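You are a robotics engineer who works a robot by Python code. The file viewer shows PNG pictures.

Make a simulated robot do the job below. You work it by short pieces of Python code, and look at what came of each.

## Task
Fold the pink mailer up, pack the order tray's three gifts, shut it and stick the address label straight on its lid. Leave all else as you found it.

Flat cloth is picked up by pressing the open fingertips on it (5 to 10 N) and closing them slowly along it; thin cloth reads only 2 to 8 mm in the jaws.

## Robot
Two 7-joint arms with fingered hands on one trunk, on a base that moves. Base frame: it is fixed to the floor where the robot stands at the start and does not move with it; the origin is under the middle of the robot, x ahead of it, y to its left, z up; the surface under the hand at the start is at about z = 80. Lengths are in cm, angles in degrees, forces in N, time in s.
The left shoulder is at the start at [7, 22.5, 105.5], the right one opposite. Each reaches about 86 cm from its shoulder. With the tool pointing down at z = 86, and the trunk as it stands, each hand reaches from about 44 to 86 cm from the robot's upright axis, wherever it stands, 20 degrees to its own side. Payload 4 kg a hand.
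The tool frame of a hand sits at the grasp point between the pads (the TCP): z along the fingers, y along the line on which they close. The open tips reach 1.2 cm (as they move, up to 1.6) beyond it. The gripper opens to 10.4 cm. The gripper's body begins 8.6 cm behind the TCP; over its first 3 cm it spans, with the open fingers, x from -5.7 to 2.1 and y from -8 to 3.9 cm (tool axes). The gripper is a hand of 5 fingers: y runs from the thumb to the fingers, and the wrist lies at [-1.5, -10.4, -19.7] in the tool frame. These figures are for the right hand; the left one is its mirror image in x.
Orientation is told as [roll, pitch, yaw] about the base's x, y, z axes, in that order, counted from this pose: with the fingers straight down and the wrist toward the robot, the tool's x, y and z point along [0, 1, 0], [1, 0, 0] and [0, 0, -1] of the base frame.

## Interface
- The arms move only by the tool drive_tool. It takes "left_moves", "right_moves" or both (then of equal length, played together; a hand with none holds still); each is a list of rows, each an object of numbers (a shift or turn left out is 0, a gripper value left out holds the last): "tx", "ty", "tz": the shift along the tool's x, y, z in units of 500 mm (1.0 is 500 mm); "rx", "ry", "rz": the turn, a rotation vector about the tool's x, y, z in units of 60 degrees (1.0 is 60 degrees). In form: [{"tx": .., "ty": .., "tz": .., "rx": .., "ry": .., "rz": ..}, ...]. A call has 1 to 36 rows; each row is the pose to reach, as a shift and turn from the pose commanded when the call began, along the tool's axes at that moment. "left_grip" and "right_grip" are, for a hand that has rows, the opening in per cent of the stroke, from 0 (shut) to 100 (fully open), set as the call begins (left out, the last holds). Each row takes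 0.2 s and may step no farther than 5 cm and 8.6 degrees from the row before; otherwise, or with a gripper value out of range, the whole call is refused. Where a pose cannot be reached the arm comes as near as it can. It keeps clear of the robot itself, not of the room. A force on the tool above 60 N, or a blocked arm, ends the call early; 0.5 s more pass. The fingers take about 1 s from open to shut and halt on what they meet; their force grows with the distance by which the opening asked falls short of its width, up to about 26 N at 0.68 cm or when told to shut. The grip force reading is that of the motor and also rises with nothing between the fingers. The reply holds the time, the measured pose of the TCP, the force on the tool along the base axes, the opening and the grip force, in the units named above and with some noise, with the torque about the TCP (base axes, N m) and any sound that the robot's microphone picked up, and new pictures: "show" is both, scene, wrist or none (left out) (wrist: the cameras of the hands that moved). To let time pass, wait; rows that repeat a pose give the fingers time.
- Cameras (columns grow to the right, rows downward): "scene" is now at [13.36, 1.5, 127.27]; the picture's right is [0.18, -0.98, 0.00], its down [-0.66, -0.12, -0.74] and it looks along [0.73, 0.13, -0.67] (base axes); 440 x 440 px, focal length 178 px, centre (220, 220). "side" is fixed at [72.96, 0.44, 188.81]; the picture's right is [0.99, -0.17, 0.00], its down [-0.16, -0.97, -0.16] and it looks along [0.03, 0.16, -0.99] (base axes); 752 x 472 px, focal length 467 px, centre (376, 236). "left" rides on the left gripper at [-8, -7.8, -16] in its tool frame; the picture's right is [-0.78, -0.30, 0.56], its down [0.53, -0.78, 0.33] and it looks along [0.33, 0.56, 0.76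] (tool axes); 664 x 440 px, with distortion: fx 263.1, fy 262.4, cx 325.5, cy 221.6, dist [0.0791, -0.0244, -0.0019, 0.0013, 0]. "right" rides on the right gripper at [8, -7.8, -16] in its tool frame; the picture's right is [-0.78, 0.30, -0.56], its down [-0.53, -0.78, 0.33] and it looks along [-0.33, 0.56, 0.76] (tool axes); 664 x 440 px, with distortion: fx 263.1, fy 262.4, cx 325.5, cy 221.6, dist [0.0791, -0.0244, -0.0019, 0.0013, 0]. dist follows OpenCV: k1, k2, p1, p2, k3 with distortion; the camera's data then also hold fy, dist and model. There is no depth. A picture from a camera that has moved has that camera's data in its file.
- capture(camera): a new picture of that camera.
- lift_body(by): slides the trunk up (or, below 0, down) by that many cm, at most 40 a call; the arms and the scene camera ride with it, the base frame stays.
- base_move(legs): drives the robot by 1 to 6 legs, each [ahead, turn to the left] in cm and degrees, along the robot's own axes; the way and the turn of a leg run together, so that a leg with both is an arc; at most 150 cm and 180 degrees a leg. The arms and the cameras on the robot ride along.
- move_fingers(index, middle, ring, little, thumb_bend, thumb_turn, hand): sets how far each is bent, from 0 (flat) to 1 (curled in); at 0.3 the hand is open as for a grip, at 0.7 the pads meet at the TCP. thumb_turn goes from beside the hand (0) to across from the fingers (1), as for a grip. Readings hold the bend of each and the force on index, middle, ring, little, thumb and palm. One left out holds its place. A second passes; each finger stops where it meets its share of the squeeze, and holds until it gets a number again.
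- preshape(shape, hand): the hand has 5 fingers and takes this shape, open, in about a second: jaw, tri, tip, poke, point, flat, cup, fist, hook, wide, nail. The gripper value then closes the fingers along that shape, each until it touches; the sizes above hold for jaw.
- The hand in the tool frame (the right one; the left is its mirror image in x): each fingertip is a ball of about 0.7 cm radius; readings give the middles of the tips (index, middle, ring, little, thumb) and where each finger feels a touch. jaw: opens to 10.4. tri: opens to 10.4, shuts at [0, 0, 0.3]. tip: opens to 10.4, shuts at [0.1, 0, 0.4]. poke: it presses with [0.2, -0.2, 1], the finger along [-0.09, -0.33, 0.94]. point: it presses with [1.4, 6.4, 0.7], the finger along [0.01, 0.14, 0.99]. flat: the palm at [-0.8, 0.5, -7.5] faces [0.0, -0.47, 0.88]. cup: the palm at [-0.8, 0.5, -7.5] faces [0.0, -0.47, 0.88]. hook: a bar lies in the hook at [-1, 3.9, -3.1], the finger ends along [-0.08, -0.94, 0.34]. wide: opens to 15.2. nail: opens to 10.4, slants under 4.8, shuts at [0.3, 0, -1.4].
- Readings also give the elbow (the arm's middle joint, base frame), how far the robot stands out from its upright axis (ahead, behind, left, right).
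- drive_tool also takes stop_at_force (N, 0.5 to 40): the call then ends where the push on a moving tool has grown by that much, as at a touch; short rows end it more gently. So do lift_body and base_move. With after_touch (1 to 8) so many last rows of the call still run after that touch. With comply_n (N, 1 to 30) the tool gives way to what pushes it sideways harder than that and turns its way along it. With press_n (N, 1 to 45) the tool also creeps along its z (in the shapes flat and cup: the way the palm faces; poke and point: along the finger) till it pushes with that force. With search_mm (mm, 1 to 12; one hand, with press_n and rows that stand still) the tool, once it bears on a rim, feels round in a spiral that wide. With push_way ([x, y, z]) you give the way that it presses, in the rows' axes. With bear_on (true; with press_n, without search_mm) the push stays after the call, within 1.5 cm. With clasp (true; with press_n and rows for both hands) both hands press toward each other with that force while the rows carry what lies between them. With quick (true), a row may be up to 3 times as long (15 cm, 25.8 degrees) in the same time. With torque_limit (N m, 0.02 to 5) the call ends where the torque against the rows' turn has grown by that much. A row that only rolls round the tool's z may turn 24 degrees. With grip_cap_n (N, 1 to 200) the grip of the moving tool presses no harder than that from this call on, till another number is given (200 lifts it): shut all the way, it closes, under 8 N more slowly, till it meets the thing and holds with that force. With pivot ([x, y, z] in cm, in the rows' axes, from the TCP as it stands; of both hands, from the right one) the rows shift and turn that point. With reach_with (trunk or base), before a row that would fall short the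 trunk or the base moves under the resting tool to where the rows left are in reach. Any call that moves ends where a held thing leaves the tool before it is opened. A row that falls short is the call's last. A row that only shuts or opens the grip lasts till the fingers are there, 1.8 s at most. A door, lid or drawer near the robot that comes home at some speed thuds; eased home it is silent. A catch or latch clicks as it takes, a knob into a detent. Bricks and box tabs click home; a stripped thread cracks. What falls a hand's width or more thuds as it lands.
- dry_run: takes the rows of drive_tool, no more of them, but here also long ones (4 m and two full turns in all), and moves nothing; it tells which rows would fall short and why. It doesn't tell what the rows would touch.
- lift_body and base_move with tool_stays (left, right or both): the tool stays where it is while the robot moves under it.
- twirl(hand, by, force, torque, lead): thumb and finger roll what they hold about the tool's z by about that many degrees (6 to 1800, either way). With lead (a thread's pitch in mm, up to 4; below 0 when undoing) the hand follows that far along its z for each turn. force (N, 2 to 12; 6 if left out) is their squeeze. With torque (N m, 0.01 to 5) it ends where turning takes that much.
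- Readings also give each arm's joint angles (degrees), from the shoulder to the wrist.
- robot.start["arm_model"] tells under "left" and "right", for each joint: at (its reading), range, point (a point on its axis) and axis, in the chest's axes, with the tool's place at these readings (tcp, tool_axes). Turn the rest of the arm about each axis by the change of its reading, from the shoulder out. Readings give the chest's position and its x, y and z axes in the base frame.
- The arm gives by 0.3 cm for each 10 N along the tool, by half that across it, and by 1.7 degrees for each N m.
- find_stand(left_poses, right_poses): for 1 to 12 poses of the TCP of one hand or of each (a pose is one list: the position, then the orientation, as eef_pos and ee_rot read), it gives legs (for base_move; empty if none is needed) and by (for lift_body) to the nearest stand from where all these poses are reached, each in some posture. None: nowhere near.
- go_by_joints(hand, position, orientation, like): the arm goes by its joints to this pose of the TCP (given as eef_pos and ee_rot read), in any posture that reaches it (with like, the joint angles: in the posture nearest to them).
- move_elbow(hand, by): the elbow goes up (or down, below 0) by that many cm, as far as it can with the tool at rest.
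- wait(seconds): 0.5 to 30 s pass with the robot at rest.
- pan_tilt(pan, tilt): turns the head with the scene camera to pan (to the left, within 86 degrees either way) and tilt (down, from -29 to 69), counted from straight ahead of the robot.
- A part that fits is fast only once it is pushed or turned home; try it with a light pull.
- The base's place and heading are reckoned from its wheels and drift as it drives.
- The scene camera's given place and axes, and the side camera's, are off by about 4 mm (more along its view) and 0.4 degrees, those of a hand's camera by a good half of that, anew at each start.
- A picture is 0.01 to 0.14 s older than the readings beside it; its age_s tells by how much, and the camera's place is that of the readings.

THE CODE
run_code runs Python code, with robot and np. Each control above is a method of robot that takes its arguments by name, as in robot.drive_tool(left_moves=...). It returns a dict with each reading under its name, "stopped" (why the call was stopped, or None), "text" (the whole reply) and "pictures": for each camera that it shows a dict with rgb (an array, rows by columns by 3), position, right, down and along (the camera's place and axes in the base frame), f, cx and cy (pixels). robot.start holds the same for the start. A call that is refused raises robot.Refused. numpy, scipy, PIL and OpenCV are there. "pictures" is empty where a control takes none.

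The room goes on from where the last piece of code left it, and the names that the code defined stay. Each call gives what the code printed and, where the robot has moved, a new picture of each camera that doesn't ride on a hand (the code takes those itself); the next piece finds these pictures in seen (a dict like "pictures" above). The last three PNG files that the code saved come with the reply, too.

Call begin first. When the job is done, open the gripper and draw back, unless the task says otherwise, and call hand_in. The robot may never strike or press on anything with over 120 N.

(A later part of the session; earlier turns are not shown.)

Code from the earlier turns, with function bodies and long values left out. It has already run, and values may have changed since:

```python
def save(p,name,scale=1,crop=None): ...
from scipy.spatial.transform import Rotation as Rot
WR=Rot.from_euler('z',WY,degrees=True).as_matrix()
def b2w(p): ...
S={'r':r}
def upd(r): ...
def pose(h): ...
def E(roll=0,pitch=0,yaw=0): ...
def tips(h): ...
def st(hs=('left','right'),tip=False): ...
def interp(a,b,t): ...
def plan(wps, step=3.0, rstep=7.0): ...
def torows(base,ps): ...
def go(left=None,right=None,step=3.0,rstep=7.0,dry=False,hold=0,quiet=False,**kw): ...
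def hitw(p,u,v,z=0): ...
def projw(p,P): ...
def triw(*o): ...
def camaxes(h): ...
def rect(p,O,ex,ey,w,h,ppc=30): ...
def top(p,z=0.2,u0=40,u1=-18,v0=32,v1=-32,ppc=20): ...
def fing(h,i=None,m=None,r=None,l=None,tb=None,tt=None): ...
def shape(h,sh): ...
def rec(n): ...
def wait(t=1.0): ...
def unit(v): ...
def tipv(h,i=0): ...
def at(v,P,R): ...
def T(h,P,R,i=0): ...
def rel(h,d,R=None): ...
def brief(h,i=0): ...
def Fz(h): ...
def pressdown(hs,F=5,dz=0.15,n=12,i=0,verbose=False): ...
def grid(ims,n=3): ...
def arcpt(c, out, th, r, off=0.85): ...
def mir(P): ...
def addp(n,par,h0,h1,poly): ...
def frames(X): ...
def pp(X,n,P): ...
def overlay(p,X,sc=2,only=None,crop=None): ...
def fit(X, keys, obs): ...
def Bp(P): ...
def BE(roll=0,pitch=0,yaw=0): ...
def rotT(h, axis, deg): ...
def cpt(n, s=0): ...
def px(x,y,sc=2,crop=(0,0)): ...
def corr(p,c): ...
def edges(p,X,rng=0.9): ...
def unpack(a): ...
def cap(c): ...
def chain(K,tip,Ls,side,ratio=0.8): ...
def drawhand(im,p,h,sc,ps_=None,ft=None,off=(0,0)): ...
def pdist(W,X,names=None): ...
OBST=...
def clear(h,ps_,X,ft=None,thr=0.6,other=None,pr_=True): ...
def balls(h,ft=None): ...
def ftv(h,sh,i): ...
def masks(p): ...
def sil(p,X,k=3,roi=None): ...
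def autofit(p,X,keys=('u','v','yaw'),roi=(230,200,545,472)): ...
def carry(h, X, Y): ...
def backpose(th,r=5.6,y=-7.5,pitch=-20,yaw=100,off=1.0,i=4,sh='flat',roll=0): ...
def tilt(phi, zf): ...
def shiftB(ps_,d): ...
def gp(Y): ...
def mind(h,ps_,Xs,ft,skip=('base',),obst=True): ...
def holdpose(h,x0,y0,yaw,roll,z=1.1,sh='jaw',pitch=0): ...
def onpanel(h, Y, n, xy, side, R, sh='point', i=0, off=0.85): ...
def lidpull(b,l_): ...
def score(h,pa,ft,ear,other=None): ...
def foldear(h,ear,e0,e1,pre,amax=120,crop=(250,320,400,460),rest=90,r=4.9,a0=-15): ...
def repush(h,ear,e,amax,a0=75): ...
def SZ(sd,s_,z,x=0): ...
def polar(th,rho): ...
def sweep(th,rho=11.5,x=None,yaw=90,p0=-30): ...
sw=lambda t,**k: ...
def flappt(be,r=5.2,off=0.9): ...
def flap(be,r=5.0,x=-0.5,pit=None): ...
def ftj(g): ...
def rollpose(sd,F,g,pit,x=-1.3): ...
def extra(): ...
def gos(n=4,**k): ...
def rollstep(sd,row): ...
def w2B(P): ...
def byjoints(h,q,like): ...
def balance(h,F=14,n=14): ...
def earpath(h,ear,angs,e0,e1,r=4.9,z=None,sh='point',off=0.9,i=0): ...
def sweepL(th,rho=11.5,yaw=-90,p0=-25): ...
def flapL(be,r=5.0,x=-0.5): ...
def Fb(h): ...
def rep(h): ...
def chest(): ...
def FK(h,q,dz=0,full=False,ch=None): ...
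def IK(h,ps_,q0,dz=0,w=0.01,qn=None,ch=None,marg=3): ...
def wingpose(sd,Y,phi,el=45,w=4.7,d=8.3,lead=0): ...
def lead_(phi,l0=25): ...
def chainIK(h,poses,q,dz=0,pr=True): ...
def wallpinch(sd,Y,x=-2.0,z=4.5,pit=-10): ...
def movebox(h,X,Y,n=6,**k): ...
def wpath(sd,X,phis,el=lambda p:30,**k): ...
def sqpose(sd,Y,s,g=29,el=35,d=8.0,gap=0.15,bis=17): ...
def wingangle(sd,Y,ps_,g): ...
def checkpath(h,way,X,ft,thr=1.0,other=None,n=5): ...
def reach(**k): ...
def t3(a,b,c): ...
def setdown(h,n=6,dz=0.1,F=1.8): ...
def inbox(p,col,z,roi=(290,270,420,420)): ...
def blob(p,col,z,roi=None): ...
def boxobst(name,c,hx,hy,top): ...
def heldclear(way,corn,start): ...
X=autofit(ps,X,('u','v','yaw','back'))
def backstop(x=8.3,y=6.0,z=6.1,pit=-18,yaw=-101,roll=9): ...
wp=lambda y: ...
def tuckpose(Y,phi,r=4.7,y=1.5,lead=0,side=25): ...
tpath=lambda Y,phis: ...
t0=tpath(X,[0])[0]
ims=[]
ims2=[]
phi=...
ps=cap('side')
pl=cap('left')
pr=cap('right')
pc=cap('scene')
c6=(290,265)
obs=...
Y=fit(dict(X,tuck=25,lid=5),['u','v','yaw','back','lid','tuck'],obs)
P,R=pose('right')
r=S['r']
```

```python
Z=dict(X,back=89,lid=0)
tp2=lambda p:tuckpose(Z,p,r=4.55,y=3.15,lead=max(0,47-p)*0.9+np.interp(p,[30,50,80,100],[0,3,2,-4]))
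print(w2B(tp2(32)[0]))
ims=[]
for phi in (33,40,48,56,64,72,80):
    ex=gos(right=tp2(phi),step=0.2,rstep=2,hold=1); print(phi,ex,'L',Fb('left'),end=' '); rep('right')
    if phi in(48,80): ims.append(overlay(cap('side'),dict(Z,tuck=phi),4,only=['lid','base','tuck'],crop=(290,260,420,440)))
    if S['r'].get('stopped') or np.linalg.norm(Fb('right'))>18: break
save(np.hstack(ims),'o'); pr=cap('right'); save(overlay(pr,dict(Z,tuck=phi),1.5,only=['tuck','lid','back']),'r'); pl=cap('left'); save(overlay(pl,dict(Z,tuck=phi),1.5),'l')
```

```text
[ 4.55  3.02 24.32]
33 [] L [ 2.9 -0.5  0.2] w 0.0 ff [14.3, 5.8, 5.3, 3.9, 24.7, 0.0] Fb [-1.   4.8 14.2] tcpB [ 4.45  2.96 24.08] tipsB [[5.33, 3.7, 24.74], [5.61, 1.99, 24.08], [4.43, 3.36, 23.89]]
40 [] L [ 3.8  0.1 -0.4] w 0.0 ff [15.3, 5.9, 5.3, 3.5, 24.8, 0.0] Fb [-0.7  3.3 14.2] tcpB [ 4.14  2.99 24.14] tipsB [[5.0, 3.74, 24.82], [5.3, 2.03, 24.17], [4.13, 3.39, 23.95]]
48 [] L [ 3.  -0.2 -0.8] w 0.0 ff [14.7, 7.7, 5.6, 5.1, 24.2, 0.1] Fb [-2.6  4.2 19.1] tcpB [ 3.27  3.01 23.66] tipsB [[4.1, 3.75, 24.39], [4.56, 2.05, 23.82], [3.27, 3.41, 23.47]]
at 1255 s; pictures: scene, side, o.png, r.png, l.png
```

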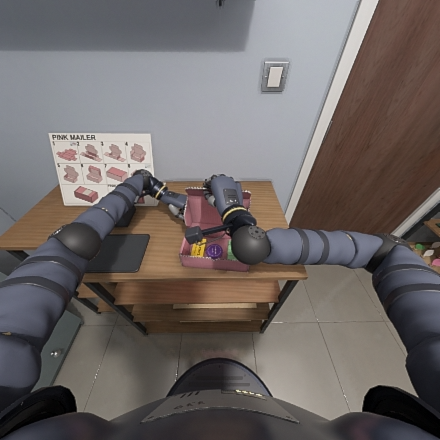

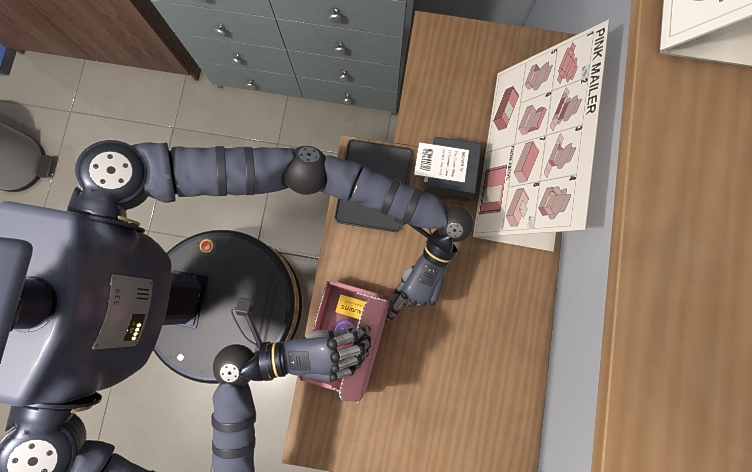

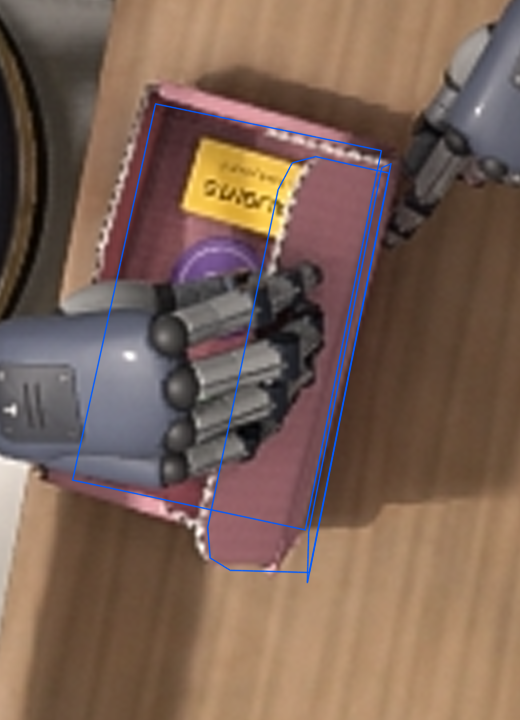

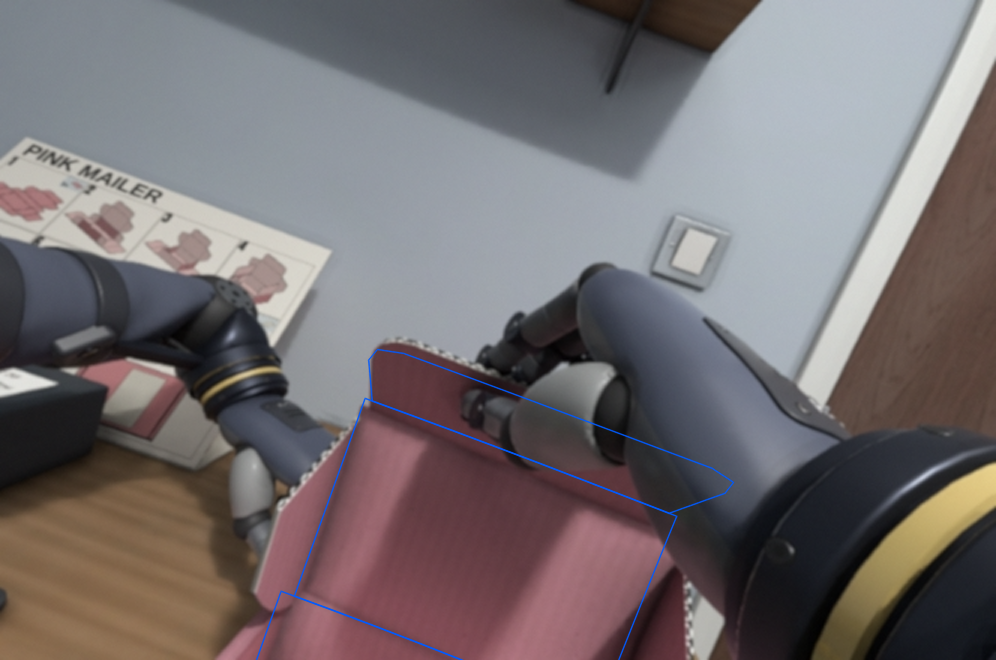

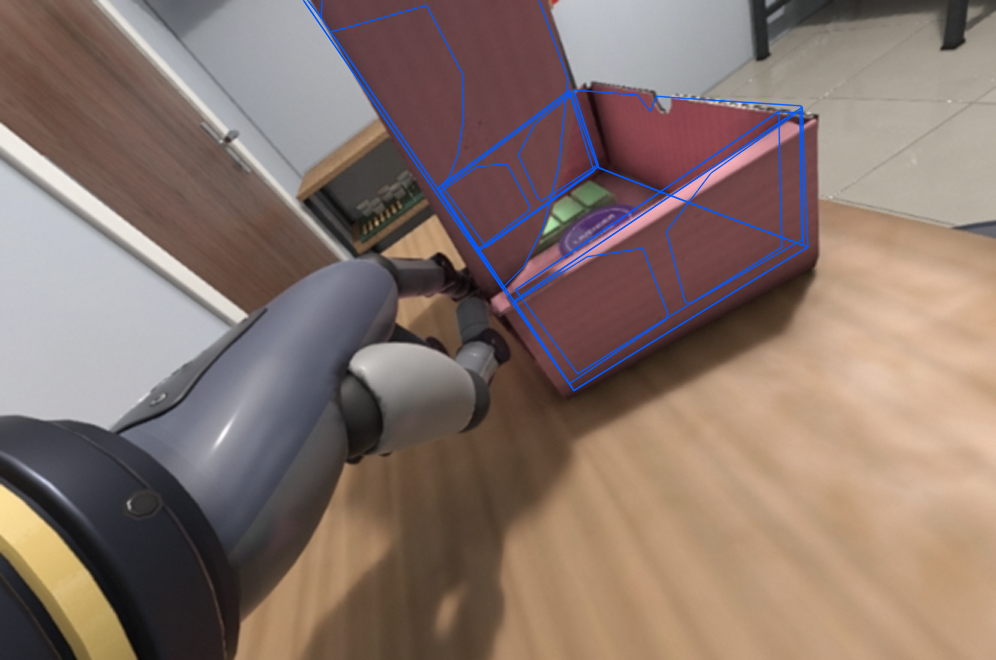

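```python
wait(1.0); r=S['r']; Rz=Rot.from_euler('z',-X['yaw'],degrees=True).as_matrix()@WR.T
F=-Rz@np.array(r['right_force']); Tq=-100*Rz@np.array(r['right_torque']); P,R=pose('right'); print('on tuck',F.round(1),Tq.round(1),w2B(P), 'left',Fb('left'),r['left_touch'])
print('touch',[w2B(P+R@np.array(t)).round(2) for t in r['right_touch']],r['right_finger forces'])
Pl,Rl=pose('left'); print([w2B(Pl+Rl@np.array(t)).round(2) for t in r['left_touch'] if t is not None and len(t)])
ps=cap('side'); pr=cap('right'); pl=cap('left')
save(ps,'s',6,crop=(290,265,420,420)); save(pr,'r',3,crop=(130,200,500,440)); save(pl,'l',2)
```

```text
on tuck [  2.3  -4.3 -16.7] [ 35.6  24.4 -27. ] [ 3.39  2.99 23.58] left [ 2.9 -0.7  0.2] [[-1.84, 6.66, 0.31], None, None, None, None]
touch [array([ 3.93,  3.79, 24.13]), array([ 4.18,  2.19, 23.48]), array([ 4.48,  0.59, 22.95]), array([ 4.04, -1.41, 23.25]), array([ 3.76,  3.3 , 23.67])] [14.0, 7.7, 5.8, 5.2, 24.0, 0.0]
[array([7.74, 5.84, 6.03])]
at 1257 s; pictures: scene, side, s.png, r.png, l.png
```

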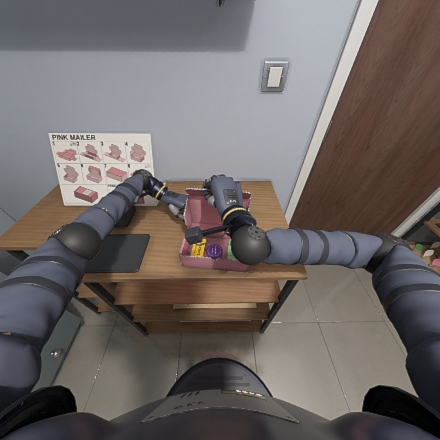

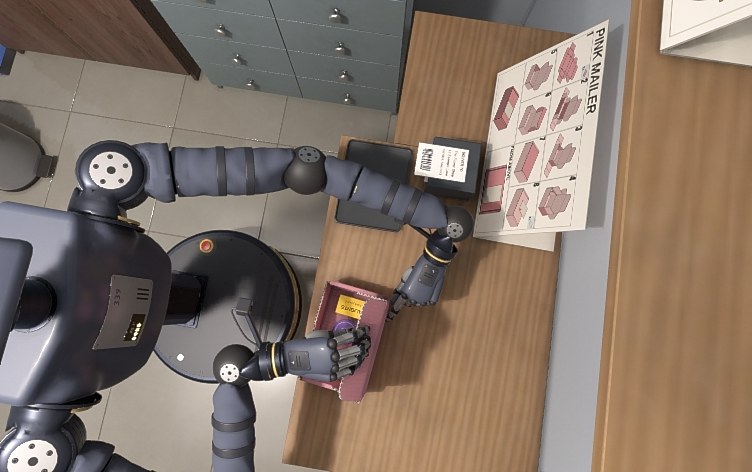

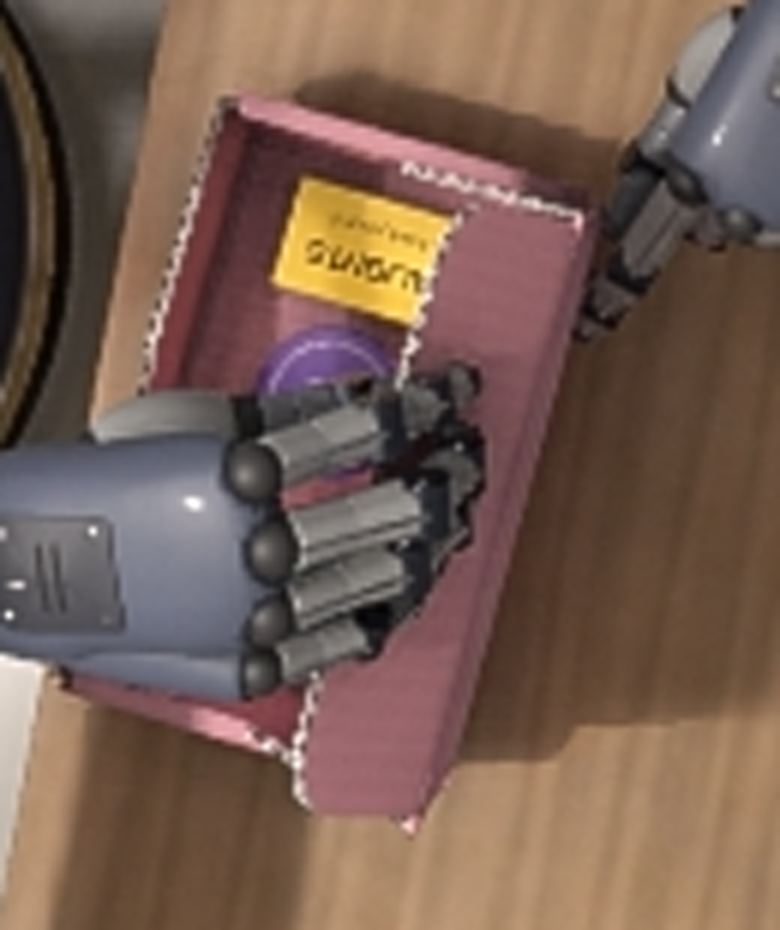

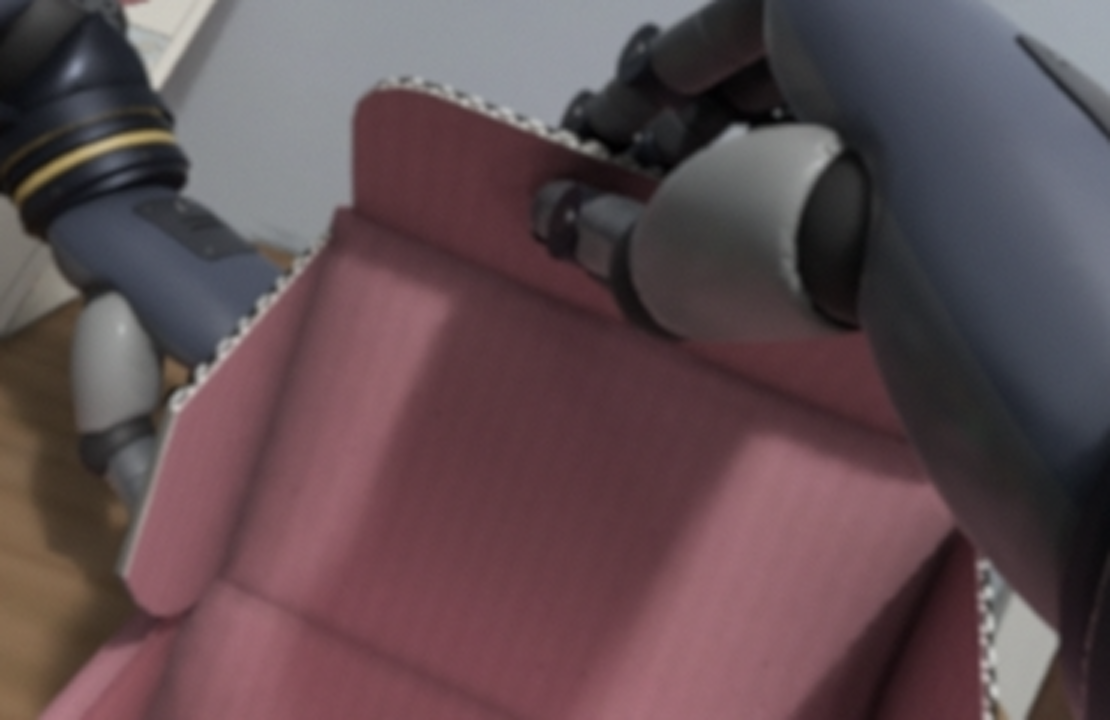

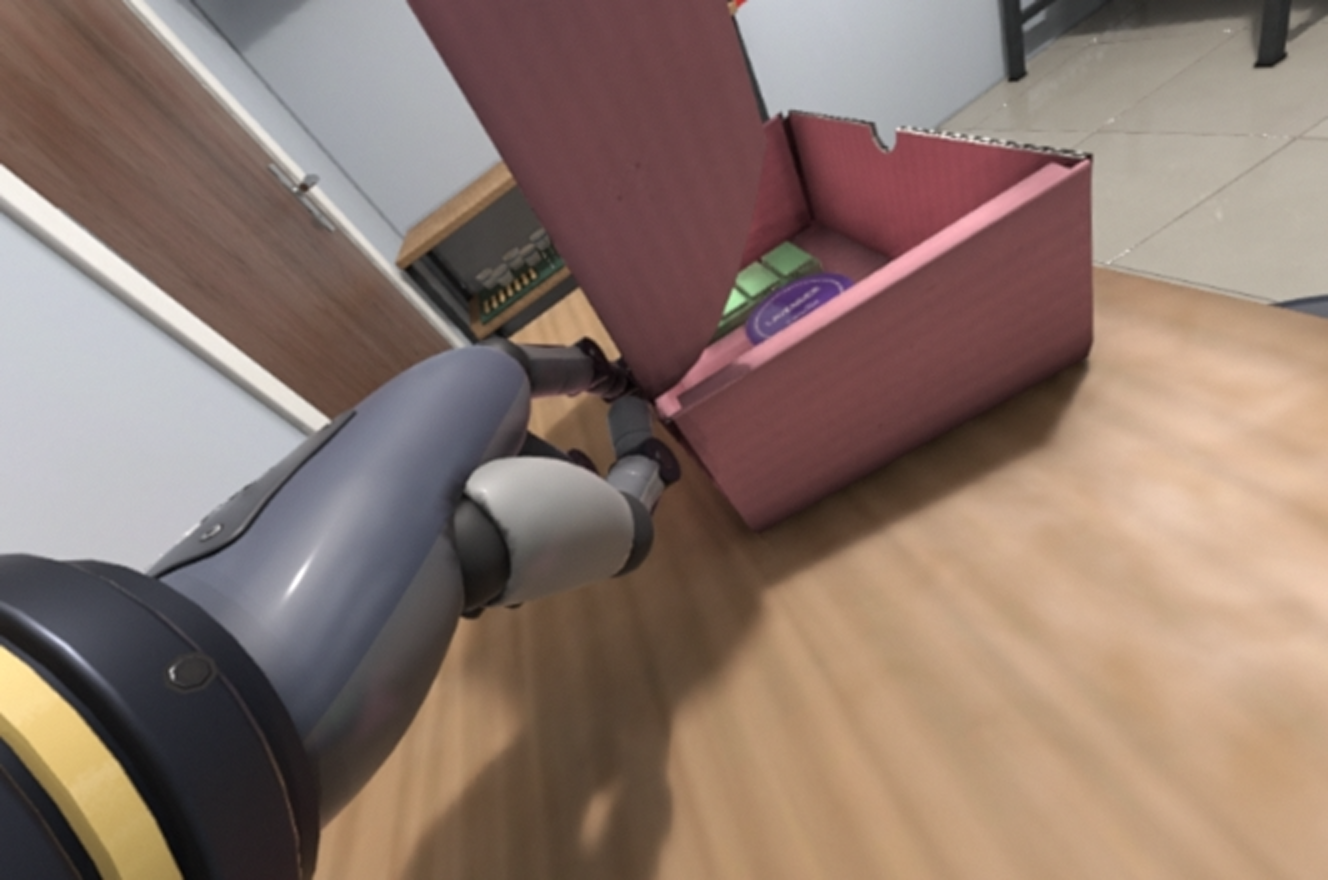

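```python
Z=dict(X,back=89,lid=0)
tp2=lambda p:tuckpose(Z,p,r=4.5,y=3.1,lead=np.interp(p,[48,60,80,100],[3,5,3,-3]))
ims=[]
for phi in (54,60,66,73,80,88,96):
    ex=gos(right=tp2(phi),step=0.2,rstep=2,hold=1); print(phi,ex,'L',Fb('left'),end=' '); rep('right')
    if phi in(66,96): ims.append(overlay(cap('side'),dict(Z,tuck=phi),4,only=['lid','base','tuck'],crop=(280,260,410,440)))
    if S['r'].get('stopped') or np.linalg.norm(Fb('right'))>25: break
if ims: save(np.hstack(ims),'o')
pr=cap('right'); save(overlay(pr,dict(Z,tuck=phi),1.5,only=['tuck','lid','back']),'r'); pl=cap('left'); save(overlay(pl,dict(Z,tuck=phi),1.5),'l')
```

```text
54 [] L [ 3.2 -0.3 -0.7] w 0.0 ff [17.9, 5.5, 5.7, 3.5, 26.0, 0.0] Fb [-1.9 -1.8  8.2] tcpB [ 3.6   2.83 22.47] tipsB [[3.84, 4.18, 23.19], [4.64, 1.89, 22.76], [3.41, 3.42, 22.08]]
60 [] L [ 3.  -0.1  0.1] w 0.0 ff [14.0, 6.7, 4.9, 1.7, 22.3, 0.0] Fb [-1.2  1.4  6.5] tcpB [ 2.98  2.86 22.47] tipsB [[3.61, 3.46, 23.22], [4.1, 1.97, 22.7], [2.91, 3.29, 22.28]]
66 [] L [ 1.8  0.5 -0.3] w 0.0 ff [14.6, 8.2, 5.3, 2.2, 23.3, 0.0] Fb [-0.5  0.4  8.9] tcpB [ 2.58  3.11 22.36] tipsB [[3.32, 3.42, 23.14], [3.79, 2.24, 22.89], [2.48, 3.35, 22.27]]
73 [] L [1.2 0.2 0.2] w 0.0 ff [14.8, 6.7, 5.3, 3.8, 24.5, 0.0] Fb [-0.9 -0.   6.9] tcpB [ 2.52  2.99 21.73] tipsB [[2.69, 4.19, 22.59], [3.53, 2.13, 22.3], [2.43, 3.41, 21.42]]
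80 [] L [ 0.9 -0.3  0.6] w 0.0 ff [13.6, 6.7, 5.9, 3.8, 23.1, 0.0] Fb [0.3 1.1 7.6] tcpB [ 2.41  3.07 21.03] tipsB [[2.7, 3.95, 21.81], [3.34, 2.19, 21.82], [2.37, 3.4, 20.75]]
88 [] L [ 1.6 -0.1 -0.1] w 0.0 ff [12.8, 7.3, 6.7, 2.2, 21.8, 0.0] Fb [-1.4  2.3  7.4] tcpB [ 2.44  2.97 20.5 ] tipsB [[2.77, 3.69, 21.37], [3.29, 2.1, 21.38], [2.52, 3.31, 20.37]]
96 [] L [ 0.3  0.9 -0.1] w 0.0 ff [12.8, 7.5, 7.9, 2.5, 22.0, 0.0] Fb [-1.4  1.8  8. ] tcpB [ 2.39  2.94 19.77] tipsB [[2.58, 3.44, 20.74], [3.28, 2.04, 20.8], [2.57, 3.27, 19.64]]
at 1266 s; pictures: scene, side, o.png, r.png, l.png
```

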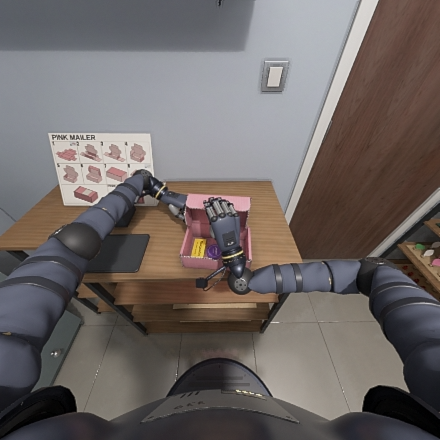

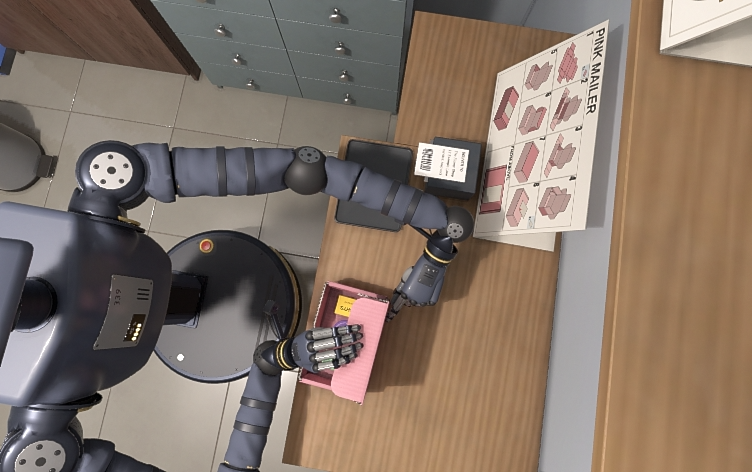

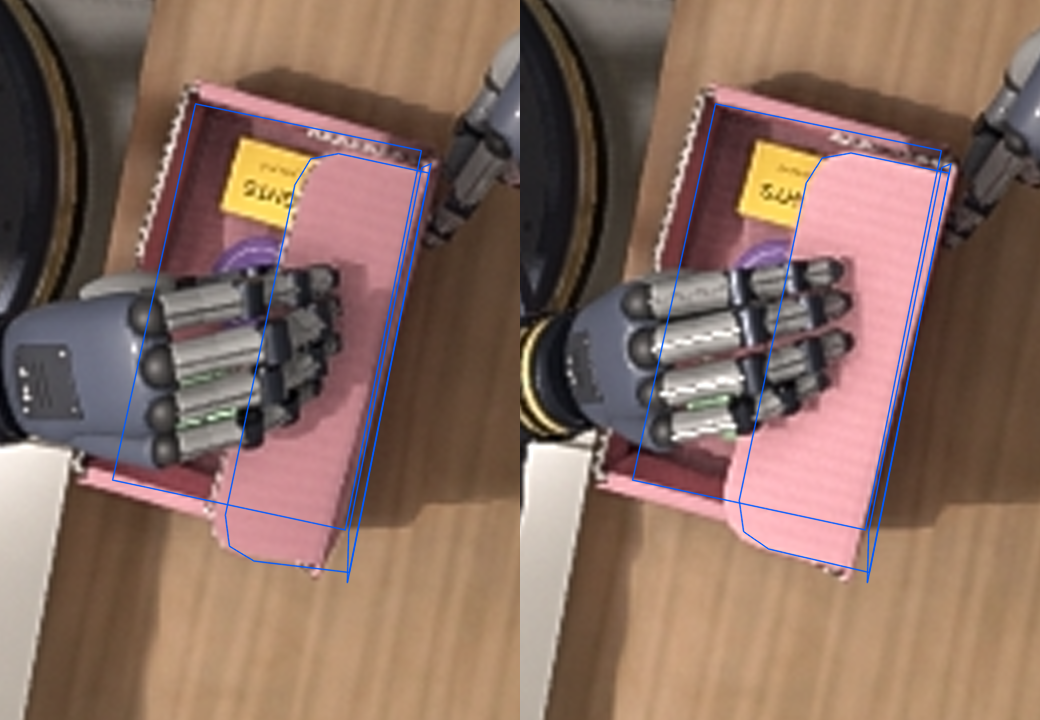

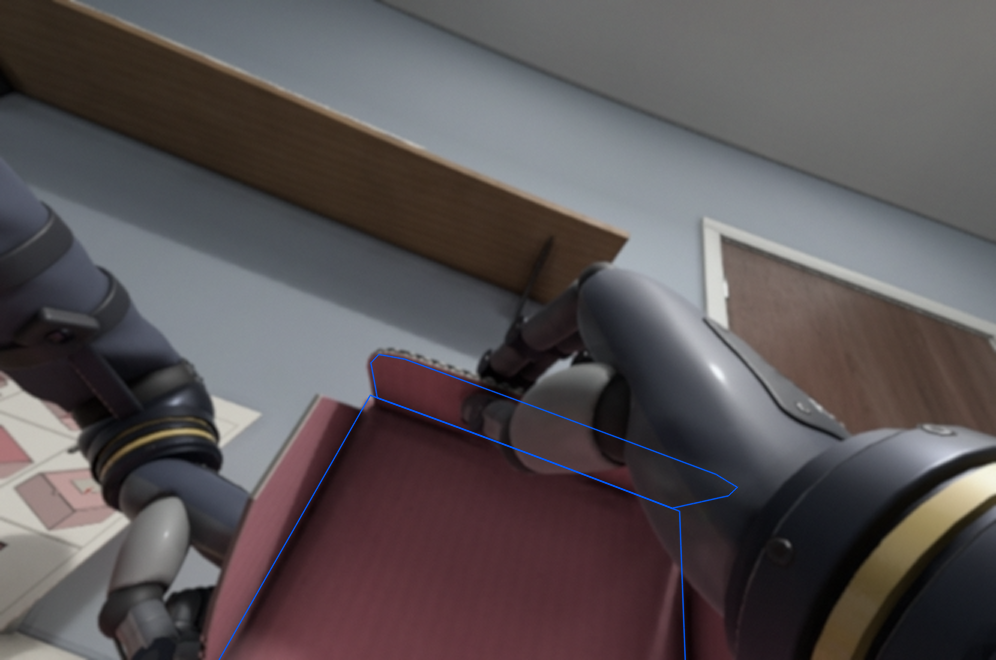

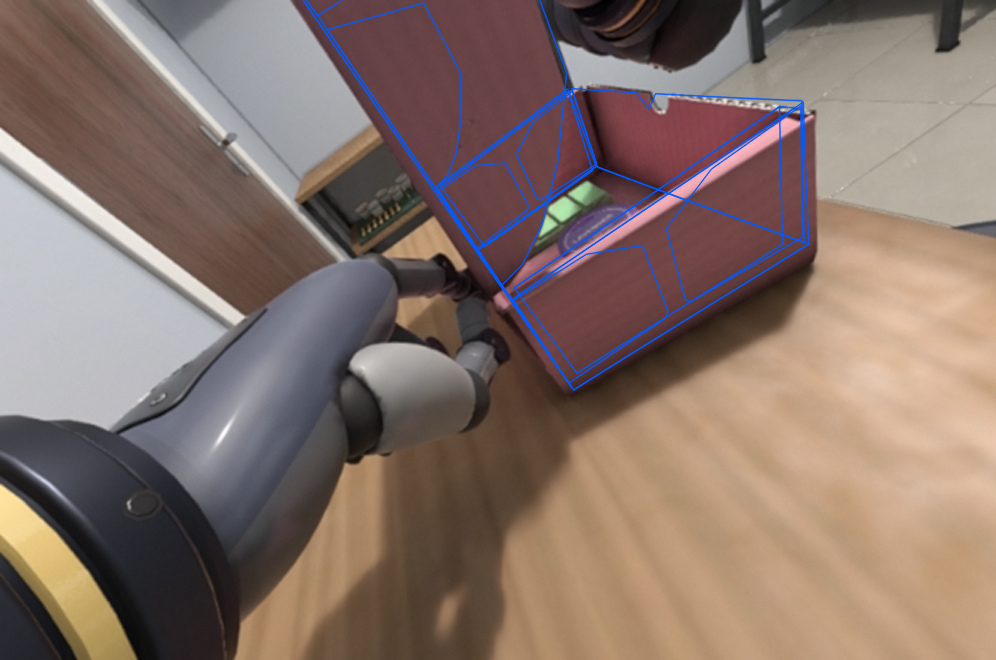

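```python
print(gos(right=[tp2(p) for p in (88,80,74)],step=0.25,rstep=2,hold=1)); rep('right')
print(gos(right=(None,None),right_grip=42,hold=6)); rep('right')
P=pose('right'); w=[(P[0]-P[1][:,2]*5+[0,0,0.7],P[1])]
reach(right=w); print(gos(right=w,step=0.8,hold=2)); st('right')
ps=cap('side'); pr=cap('right'); pl=cap('left')
save(ps,'s',6,crop=(290,265,420,420)); save(pr,'r',2); save(pl,'l',2)
```

```text
[]
w 0.0 ff [12.8, 6.4, 6.2, 2.2, 23.3, 0.1] Fb [0.6 1.  4.1] tcpB [ 2.55  2.96 21.41] tipsB [[3.02, 3.47, 22.28], [3.58, 2.11, 22.07], [2.68, 3.29, 21.23]]
[]
w 4.44 ff [0.8, 0.0, 0.0, 0.0, 0.0, 0.0] Fb [-0.4 -0.1  0.6] tcpB [ 2.56  2.98 21.42] tipsB [[3.32, 3.68, 24.16], [4.07, 2.18, 24.04], [2.11, 3.16, 18.44]]
every row is in reach
right fingertips at the last pose, as now bent (base frame): [[64.5, -3.0, 105.9], [64.6, -4.7, 105.7], [64.3, -6.5, 105.7], [63.2, -8.0, 105.9], [63.1, -3.1, 100.1]]
[]
  > right joints allow a turn about the tool's z of: [100.0, -180.0]
right p [-6.86  0.71 23.08] e [ 26.7 -76.   -4.4] F [-0.  -0.5 -1.1] w 4.41 gf 0.0 ff [0.0, 0.0, 0.0, 0.0, 0.0, 0.1] q [57, 32, -92, 132, -58, -79, 97] elb [-23. -39.  16.]
at 1273 s; pictures: scene, side, s.png, r.png, l.png
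```

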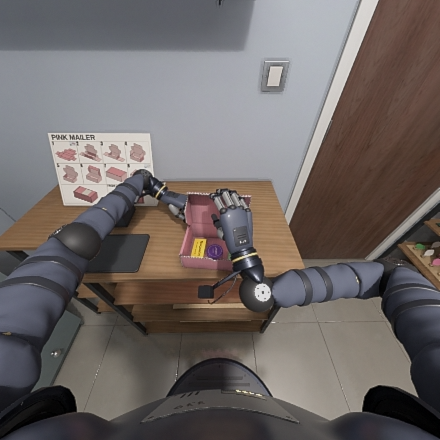

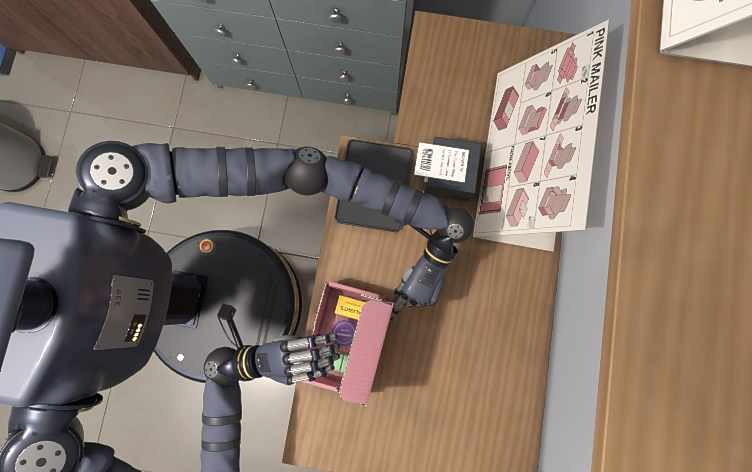

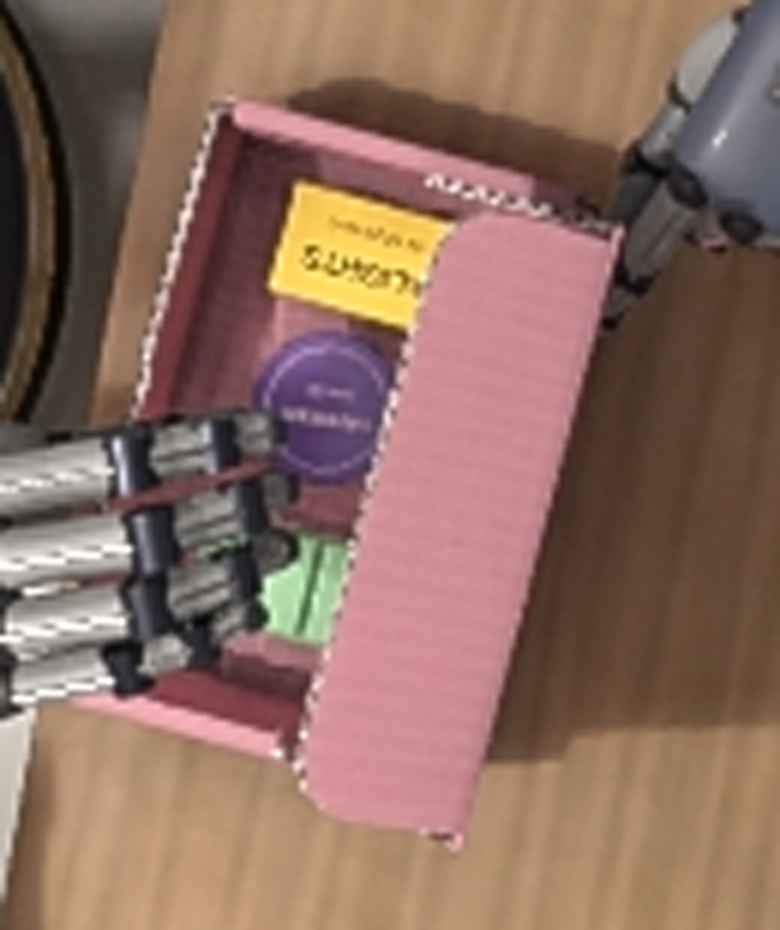

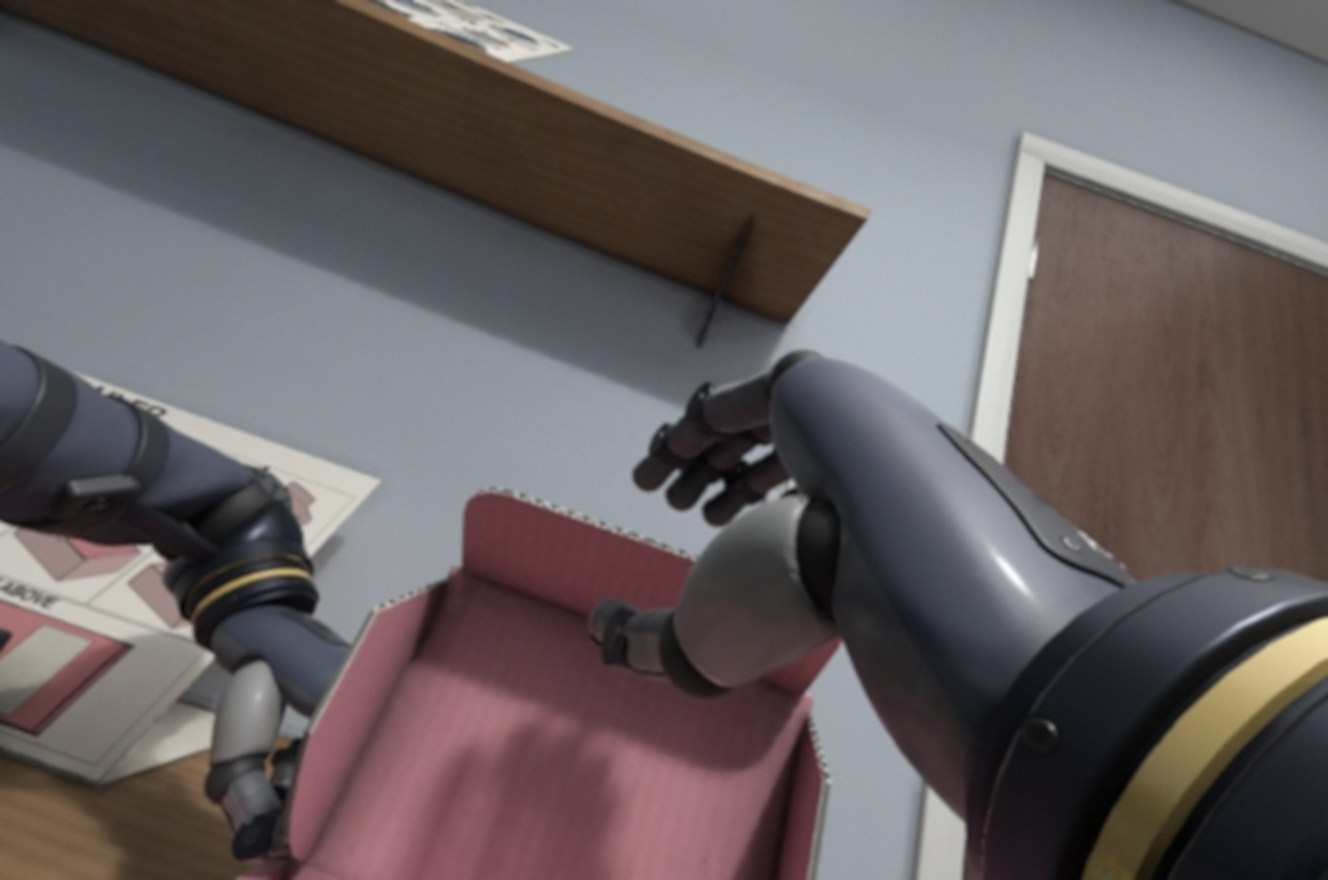

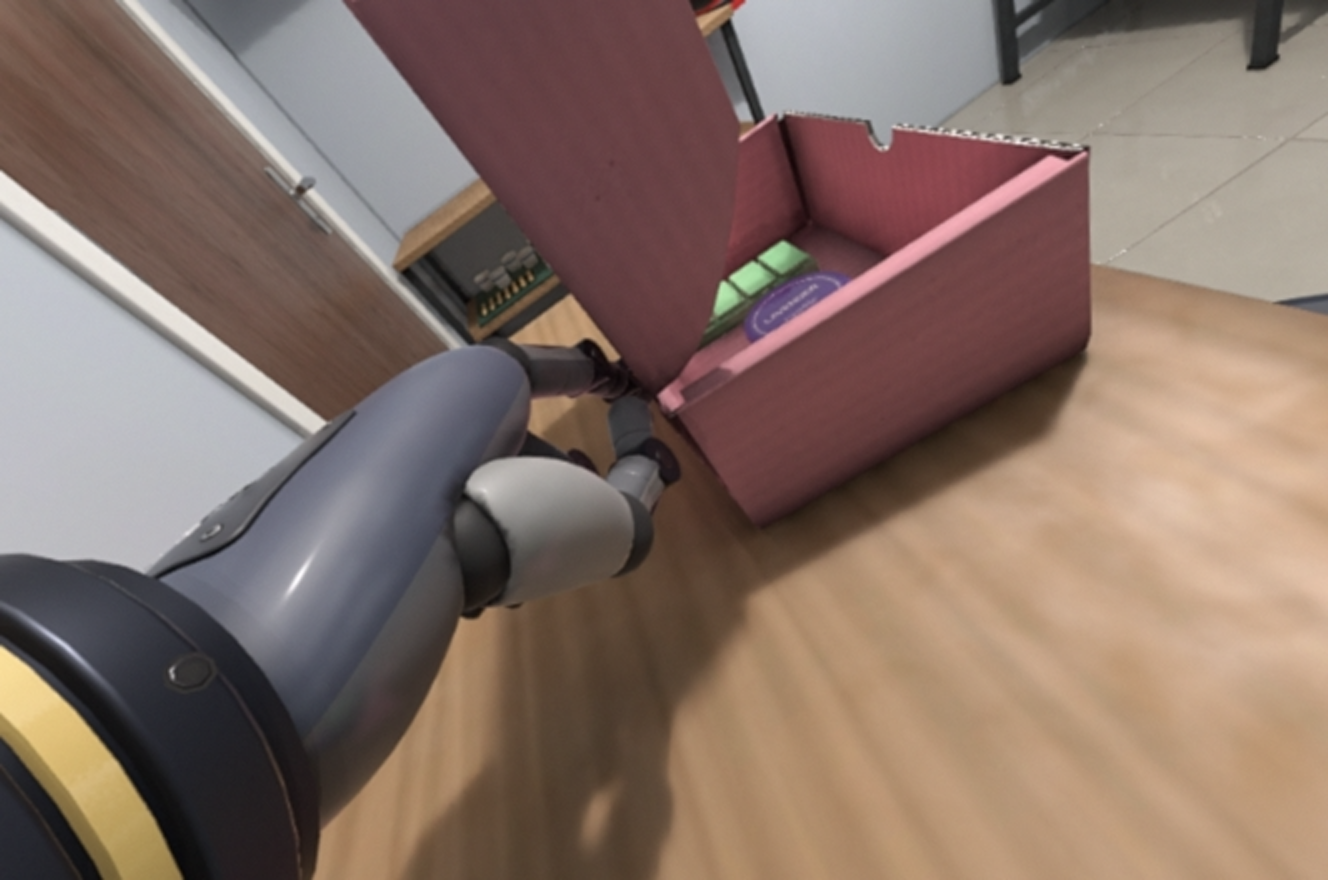

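```python
obs=[(ps,'front',(-13.8,10.6),px(220,104,6,c6)),(ps,'lid',(26.76,9.6),px(622,230,6,c6)),(ps,'lid',(26.76,-9.6),px(458,847,6,c6)),
 (ps,'wingL',(23.9,16.0),px(428,181,6,c6)),(ps,'tuck',(33.4,7.5),px(436,260,6,c6)),(ps,'tuck',(33.4,-7.5),px(302,765,6,c6)),
 (pl,'front',(-13.8,10.6),px(1087,148)),(pl,'front',(-13.8,-10.6),px(786,114)),(pl,'base',(-6.73,10.95),px(1088,345)),(pl,'base',(6.73,10.95),px(760,527)),(pl,'back',(13.76,10.6),px(661,403)),
 (pr,'tuck',(33.4,7.5),px(497,490)),(pr,'lid',(26.76,9.6),px(451,569)),(pr,'wingL',(23.9,16.0),px(374,610)),(pr,'lid',(26.76,-9.6),px(810,698)),(pr,'wingR',(23.9,-16.0),px(829,781))]
Y=fit(dict(X,tuck=60,lid=2),['u','v','yaw','back','lid','tuck'],obs)
X=dict(Y); 
for k in ('teaB','barB','tinB'): OBST.pop(k,None)
save(overlay(ps,X,5,crop=(290,265,420,420)),'o'); save(overlay(pr,X,1.5),'r'); save(overlay(pl,X,1.5),'l')
rep('left')
```

```text
{'u': -5.23, 'v': 0.34, 'yaw': -6.02, 'back': 85.11, 'lid': 3.12, 'tuck': 60.08} res [0.9 0.7 1.2 0.4 2.4 4.2 1.6 2.8 2.  0.9 5.2 2.5 4.  3.1 4.6 4.4]
w 0.01 ff [0.1, 0.0, 0.1, 0.0, 0.0, 0.0] Fb [-0.   0.3  0.2] tcpB [ 9.92 11.91  3.78] tipsB [[8.01, 6.12, 6.15], [11.99, 14.17, 8.8], [8.46, 10.07, 7.56]]
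at 1273 s; pictures: o.png, r.png, l.png
```

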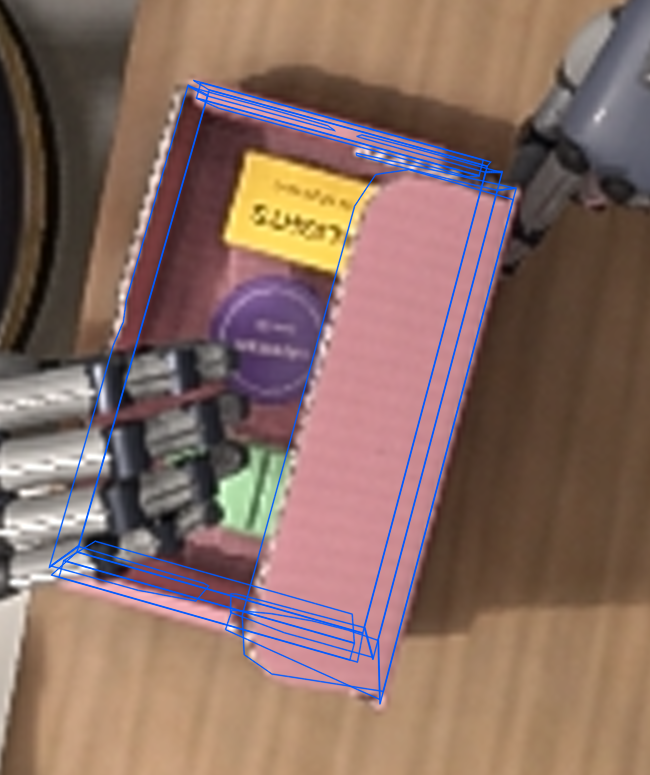

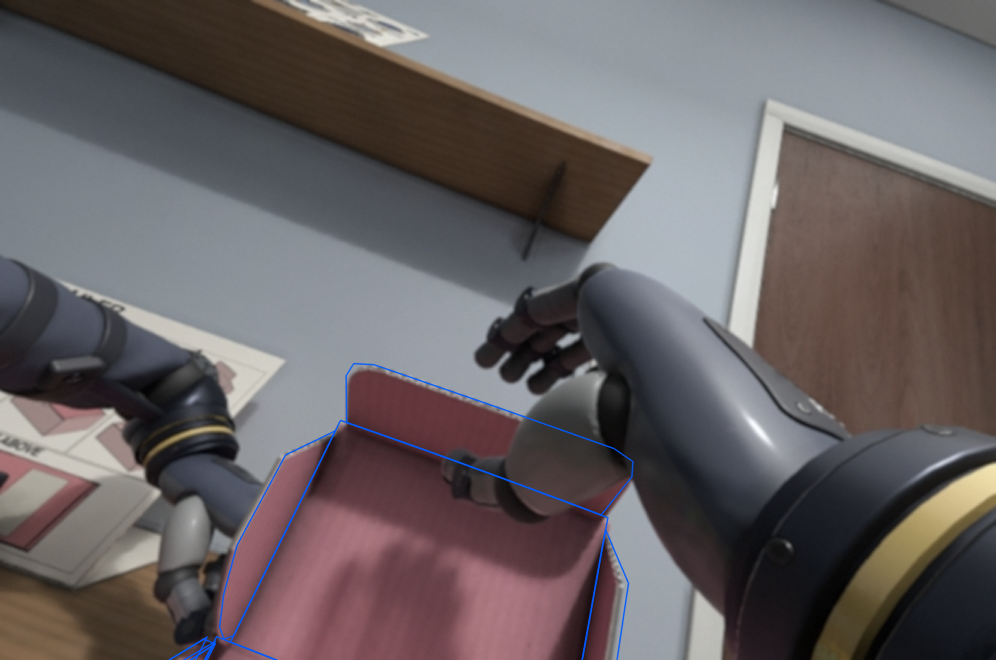

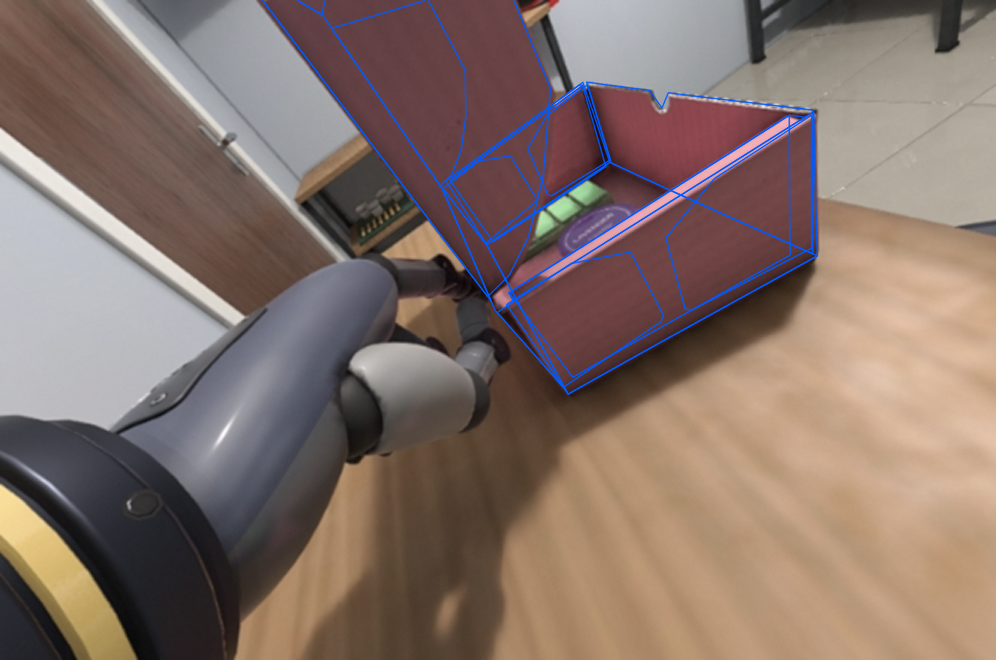

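```python
def wedge(Y,gam,phi,pit,g=44,y=3.0,side=10,rt=None,x0=None):
    # gam: lid angle from vertical; returns pose with thumb on tuck and fingers on lid (or thumb at rt if given)
    Z=dict(Y,lid=gam+90-Y['back'],tuck=phi); ft=ftj(g)
    R=BE(0,pit,0)@Rot.from_rotvec([0,np.radians(side),0]).as_matrix()
    if (R@np.array([0,0,-1.]))[1]>0: R=BE(0,pit,0)@Rot.from_rotvec([0,-np.radians(side),0]).as_matrix()
    P=at(ft[4],pp(Z,'tuck',[26.76+(rt or 4.2),y,-0.88]),R)
    Ml=frames(Z)['lid']; Mt=frames(Z)['tuck']
    def gap(p): return min(-((p+R@ft[i]-Ml[:3,3])@Ml[:3,2])-0.83 for i in range(4))
    if rt is None:
        g0=gap(P[0]); g1=gap(P[0]+Mt[:3,0]); s=-g0/(g1-g0); P=(P[0]+s*Mt[:3,0],R); r_t=4.2+s
    else: r_t=rt
    rl=26.76-((P[0]+R@ft[1]-Ml[:3,3])@Ml[:3,0])
    return P,Z,dict(rt=round(float(r_t),2),rl=round(float(rl),2),gap=round(float(gap(P[0])),2),tip=w2B(pp(Z,'tuck',[33.4,0,-0.13]))[[0,2]].round(2).tolist())
X['back']=85.5
WP=[(-2,60,5,5.0),(8,66,5,5.0),(16,72,5,4.9),(24,76,5,None),(32,79,1,None),(40,83,-6,None),(47,88,-13,None),(52,94,-19,None),(56,100,-24,None),(60,101,-27,None),(64,101,-30,None),(68,100,-32,None)]
Ps=[]
for gam,phi,pit,rt in WP:
    P,Z,inf=wedge(X,gam,phi,pit,rt=rt); Ps.append(P); print(gam,phi,inf,end=' '); clear('right',P,Z,ftj(44),thr=0.4,other=(pose('left'),))
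_=chainIK('right',Ps[::2],np.array([83,26,-57,106,52,-86,77]))
```

```text
-2 60 {'rt': 5.0, 'rl': -2.66, 'gap': 1.29, 'tip': [2.18, 23.83]} tuck:th3-0.0
8 66 {'rt': 5.0, 'rl': -1.19, 'gap': 0.82, 'tip': [-0.87, 22.04]} tuck:th3-0.0
16 72 {'rt': 4.9, 'rl': 0.09, 'gap': 0.37, 'tip': [-2.93, 20.07]} lid:mid3+0.4  tuck:th3-0.0,mid3+0.4
24 76 {'rt': 4.71, 'rl': 1.2, 'gap': -0.0, 'tip': [-4.56, 18.06]} lid:mid3-0.0,idx3+0.1,ring3+0.1  tuck:th3+0.0
32 79 {'rt': 4.37, 'rl': 1.85, 'gap': -0.0, 'tip': [-5.85, 15.97]} lid:mid3-0.0,idx3+0.1,ring3+0.1  tuck:th3+0.0
40 83 {'rt': 4.2, 'rl': 2.25, 'gap': 0.0, 'tip': [-6.71, 13.66]} lid:mid3+0.0,idx3+0.1,ring3+0.1  tuck:th3+0.0
47 88 {'rt': 4.09, 'rl': 2.62, 'gap': 0.0, 'tip': [-7.01, 11.47]} lid:mid3+0.0,idx3+0.1,ring3+0.1  tuck:th3+0.0
52 94 {'rt': 4.07, 'rl': 2.96, 'gap': -0.0, 'tip': [-6.78, 9.78]} lid:mid3-0.0,idx3+0.1,ring3+0.1  tuck:th3-0.0
56 100 {'rt': 4.09, 'rl': 3.31, 'gap': -0.0, 'tip': [-6.31, 8.46]} lid:mid3-0.0,idx3+0.1,ring3+0.1  tuck:th3+0.0
60 101 {'rt': 4.03, 'rl': 3.46, 'gap': -0.0, 'tip': [-6.26, 7.47]} lid:mid3-0.0,idx3+0.1,ring3+0.1  tuck:th3-0.0
64 101 {'rt': 3.97, 'rl': 3.53, 'gap': -0.0, 'tip': [-6.25, 6.53]} lid:mid3-0.0,idx3+0.1,ring3+0.1  tuck:th3+0.0
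68 100 {'rt': 3.84, 'rl': 3.61, 'gap': -0.0, 'tip': [-6.28, 5.61]} lid:mid3+0.0,idx3+0.1,ring3+0.1  tuck:th3+0.0
    (0.0, [87, 13, -65, 93, 56, -100, 78])
    (0.0, [83, 14, -66, 104, 55, -103, 87])
    (0.0, [80, 15, -70, 113, 49, -104, 93])
    (0.1, [78, 15, -81, 124, 31, -107, 101])
    (0.0, [77, 13, -92, 127, 16, -109, 106])
    (0.0, [76, 12, -99, 127, 7, -111, 109])
at 1273 s; pictures: none, as the robot has not moved
```

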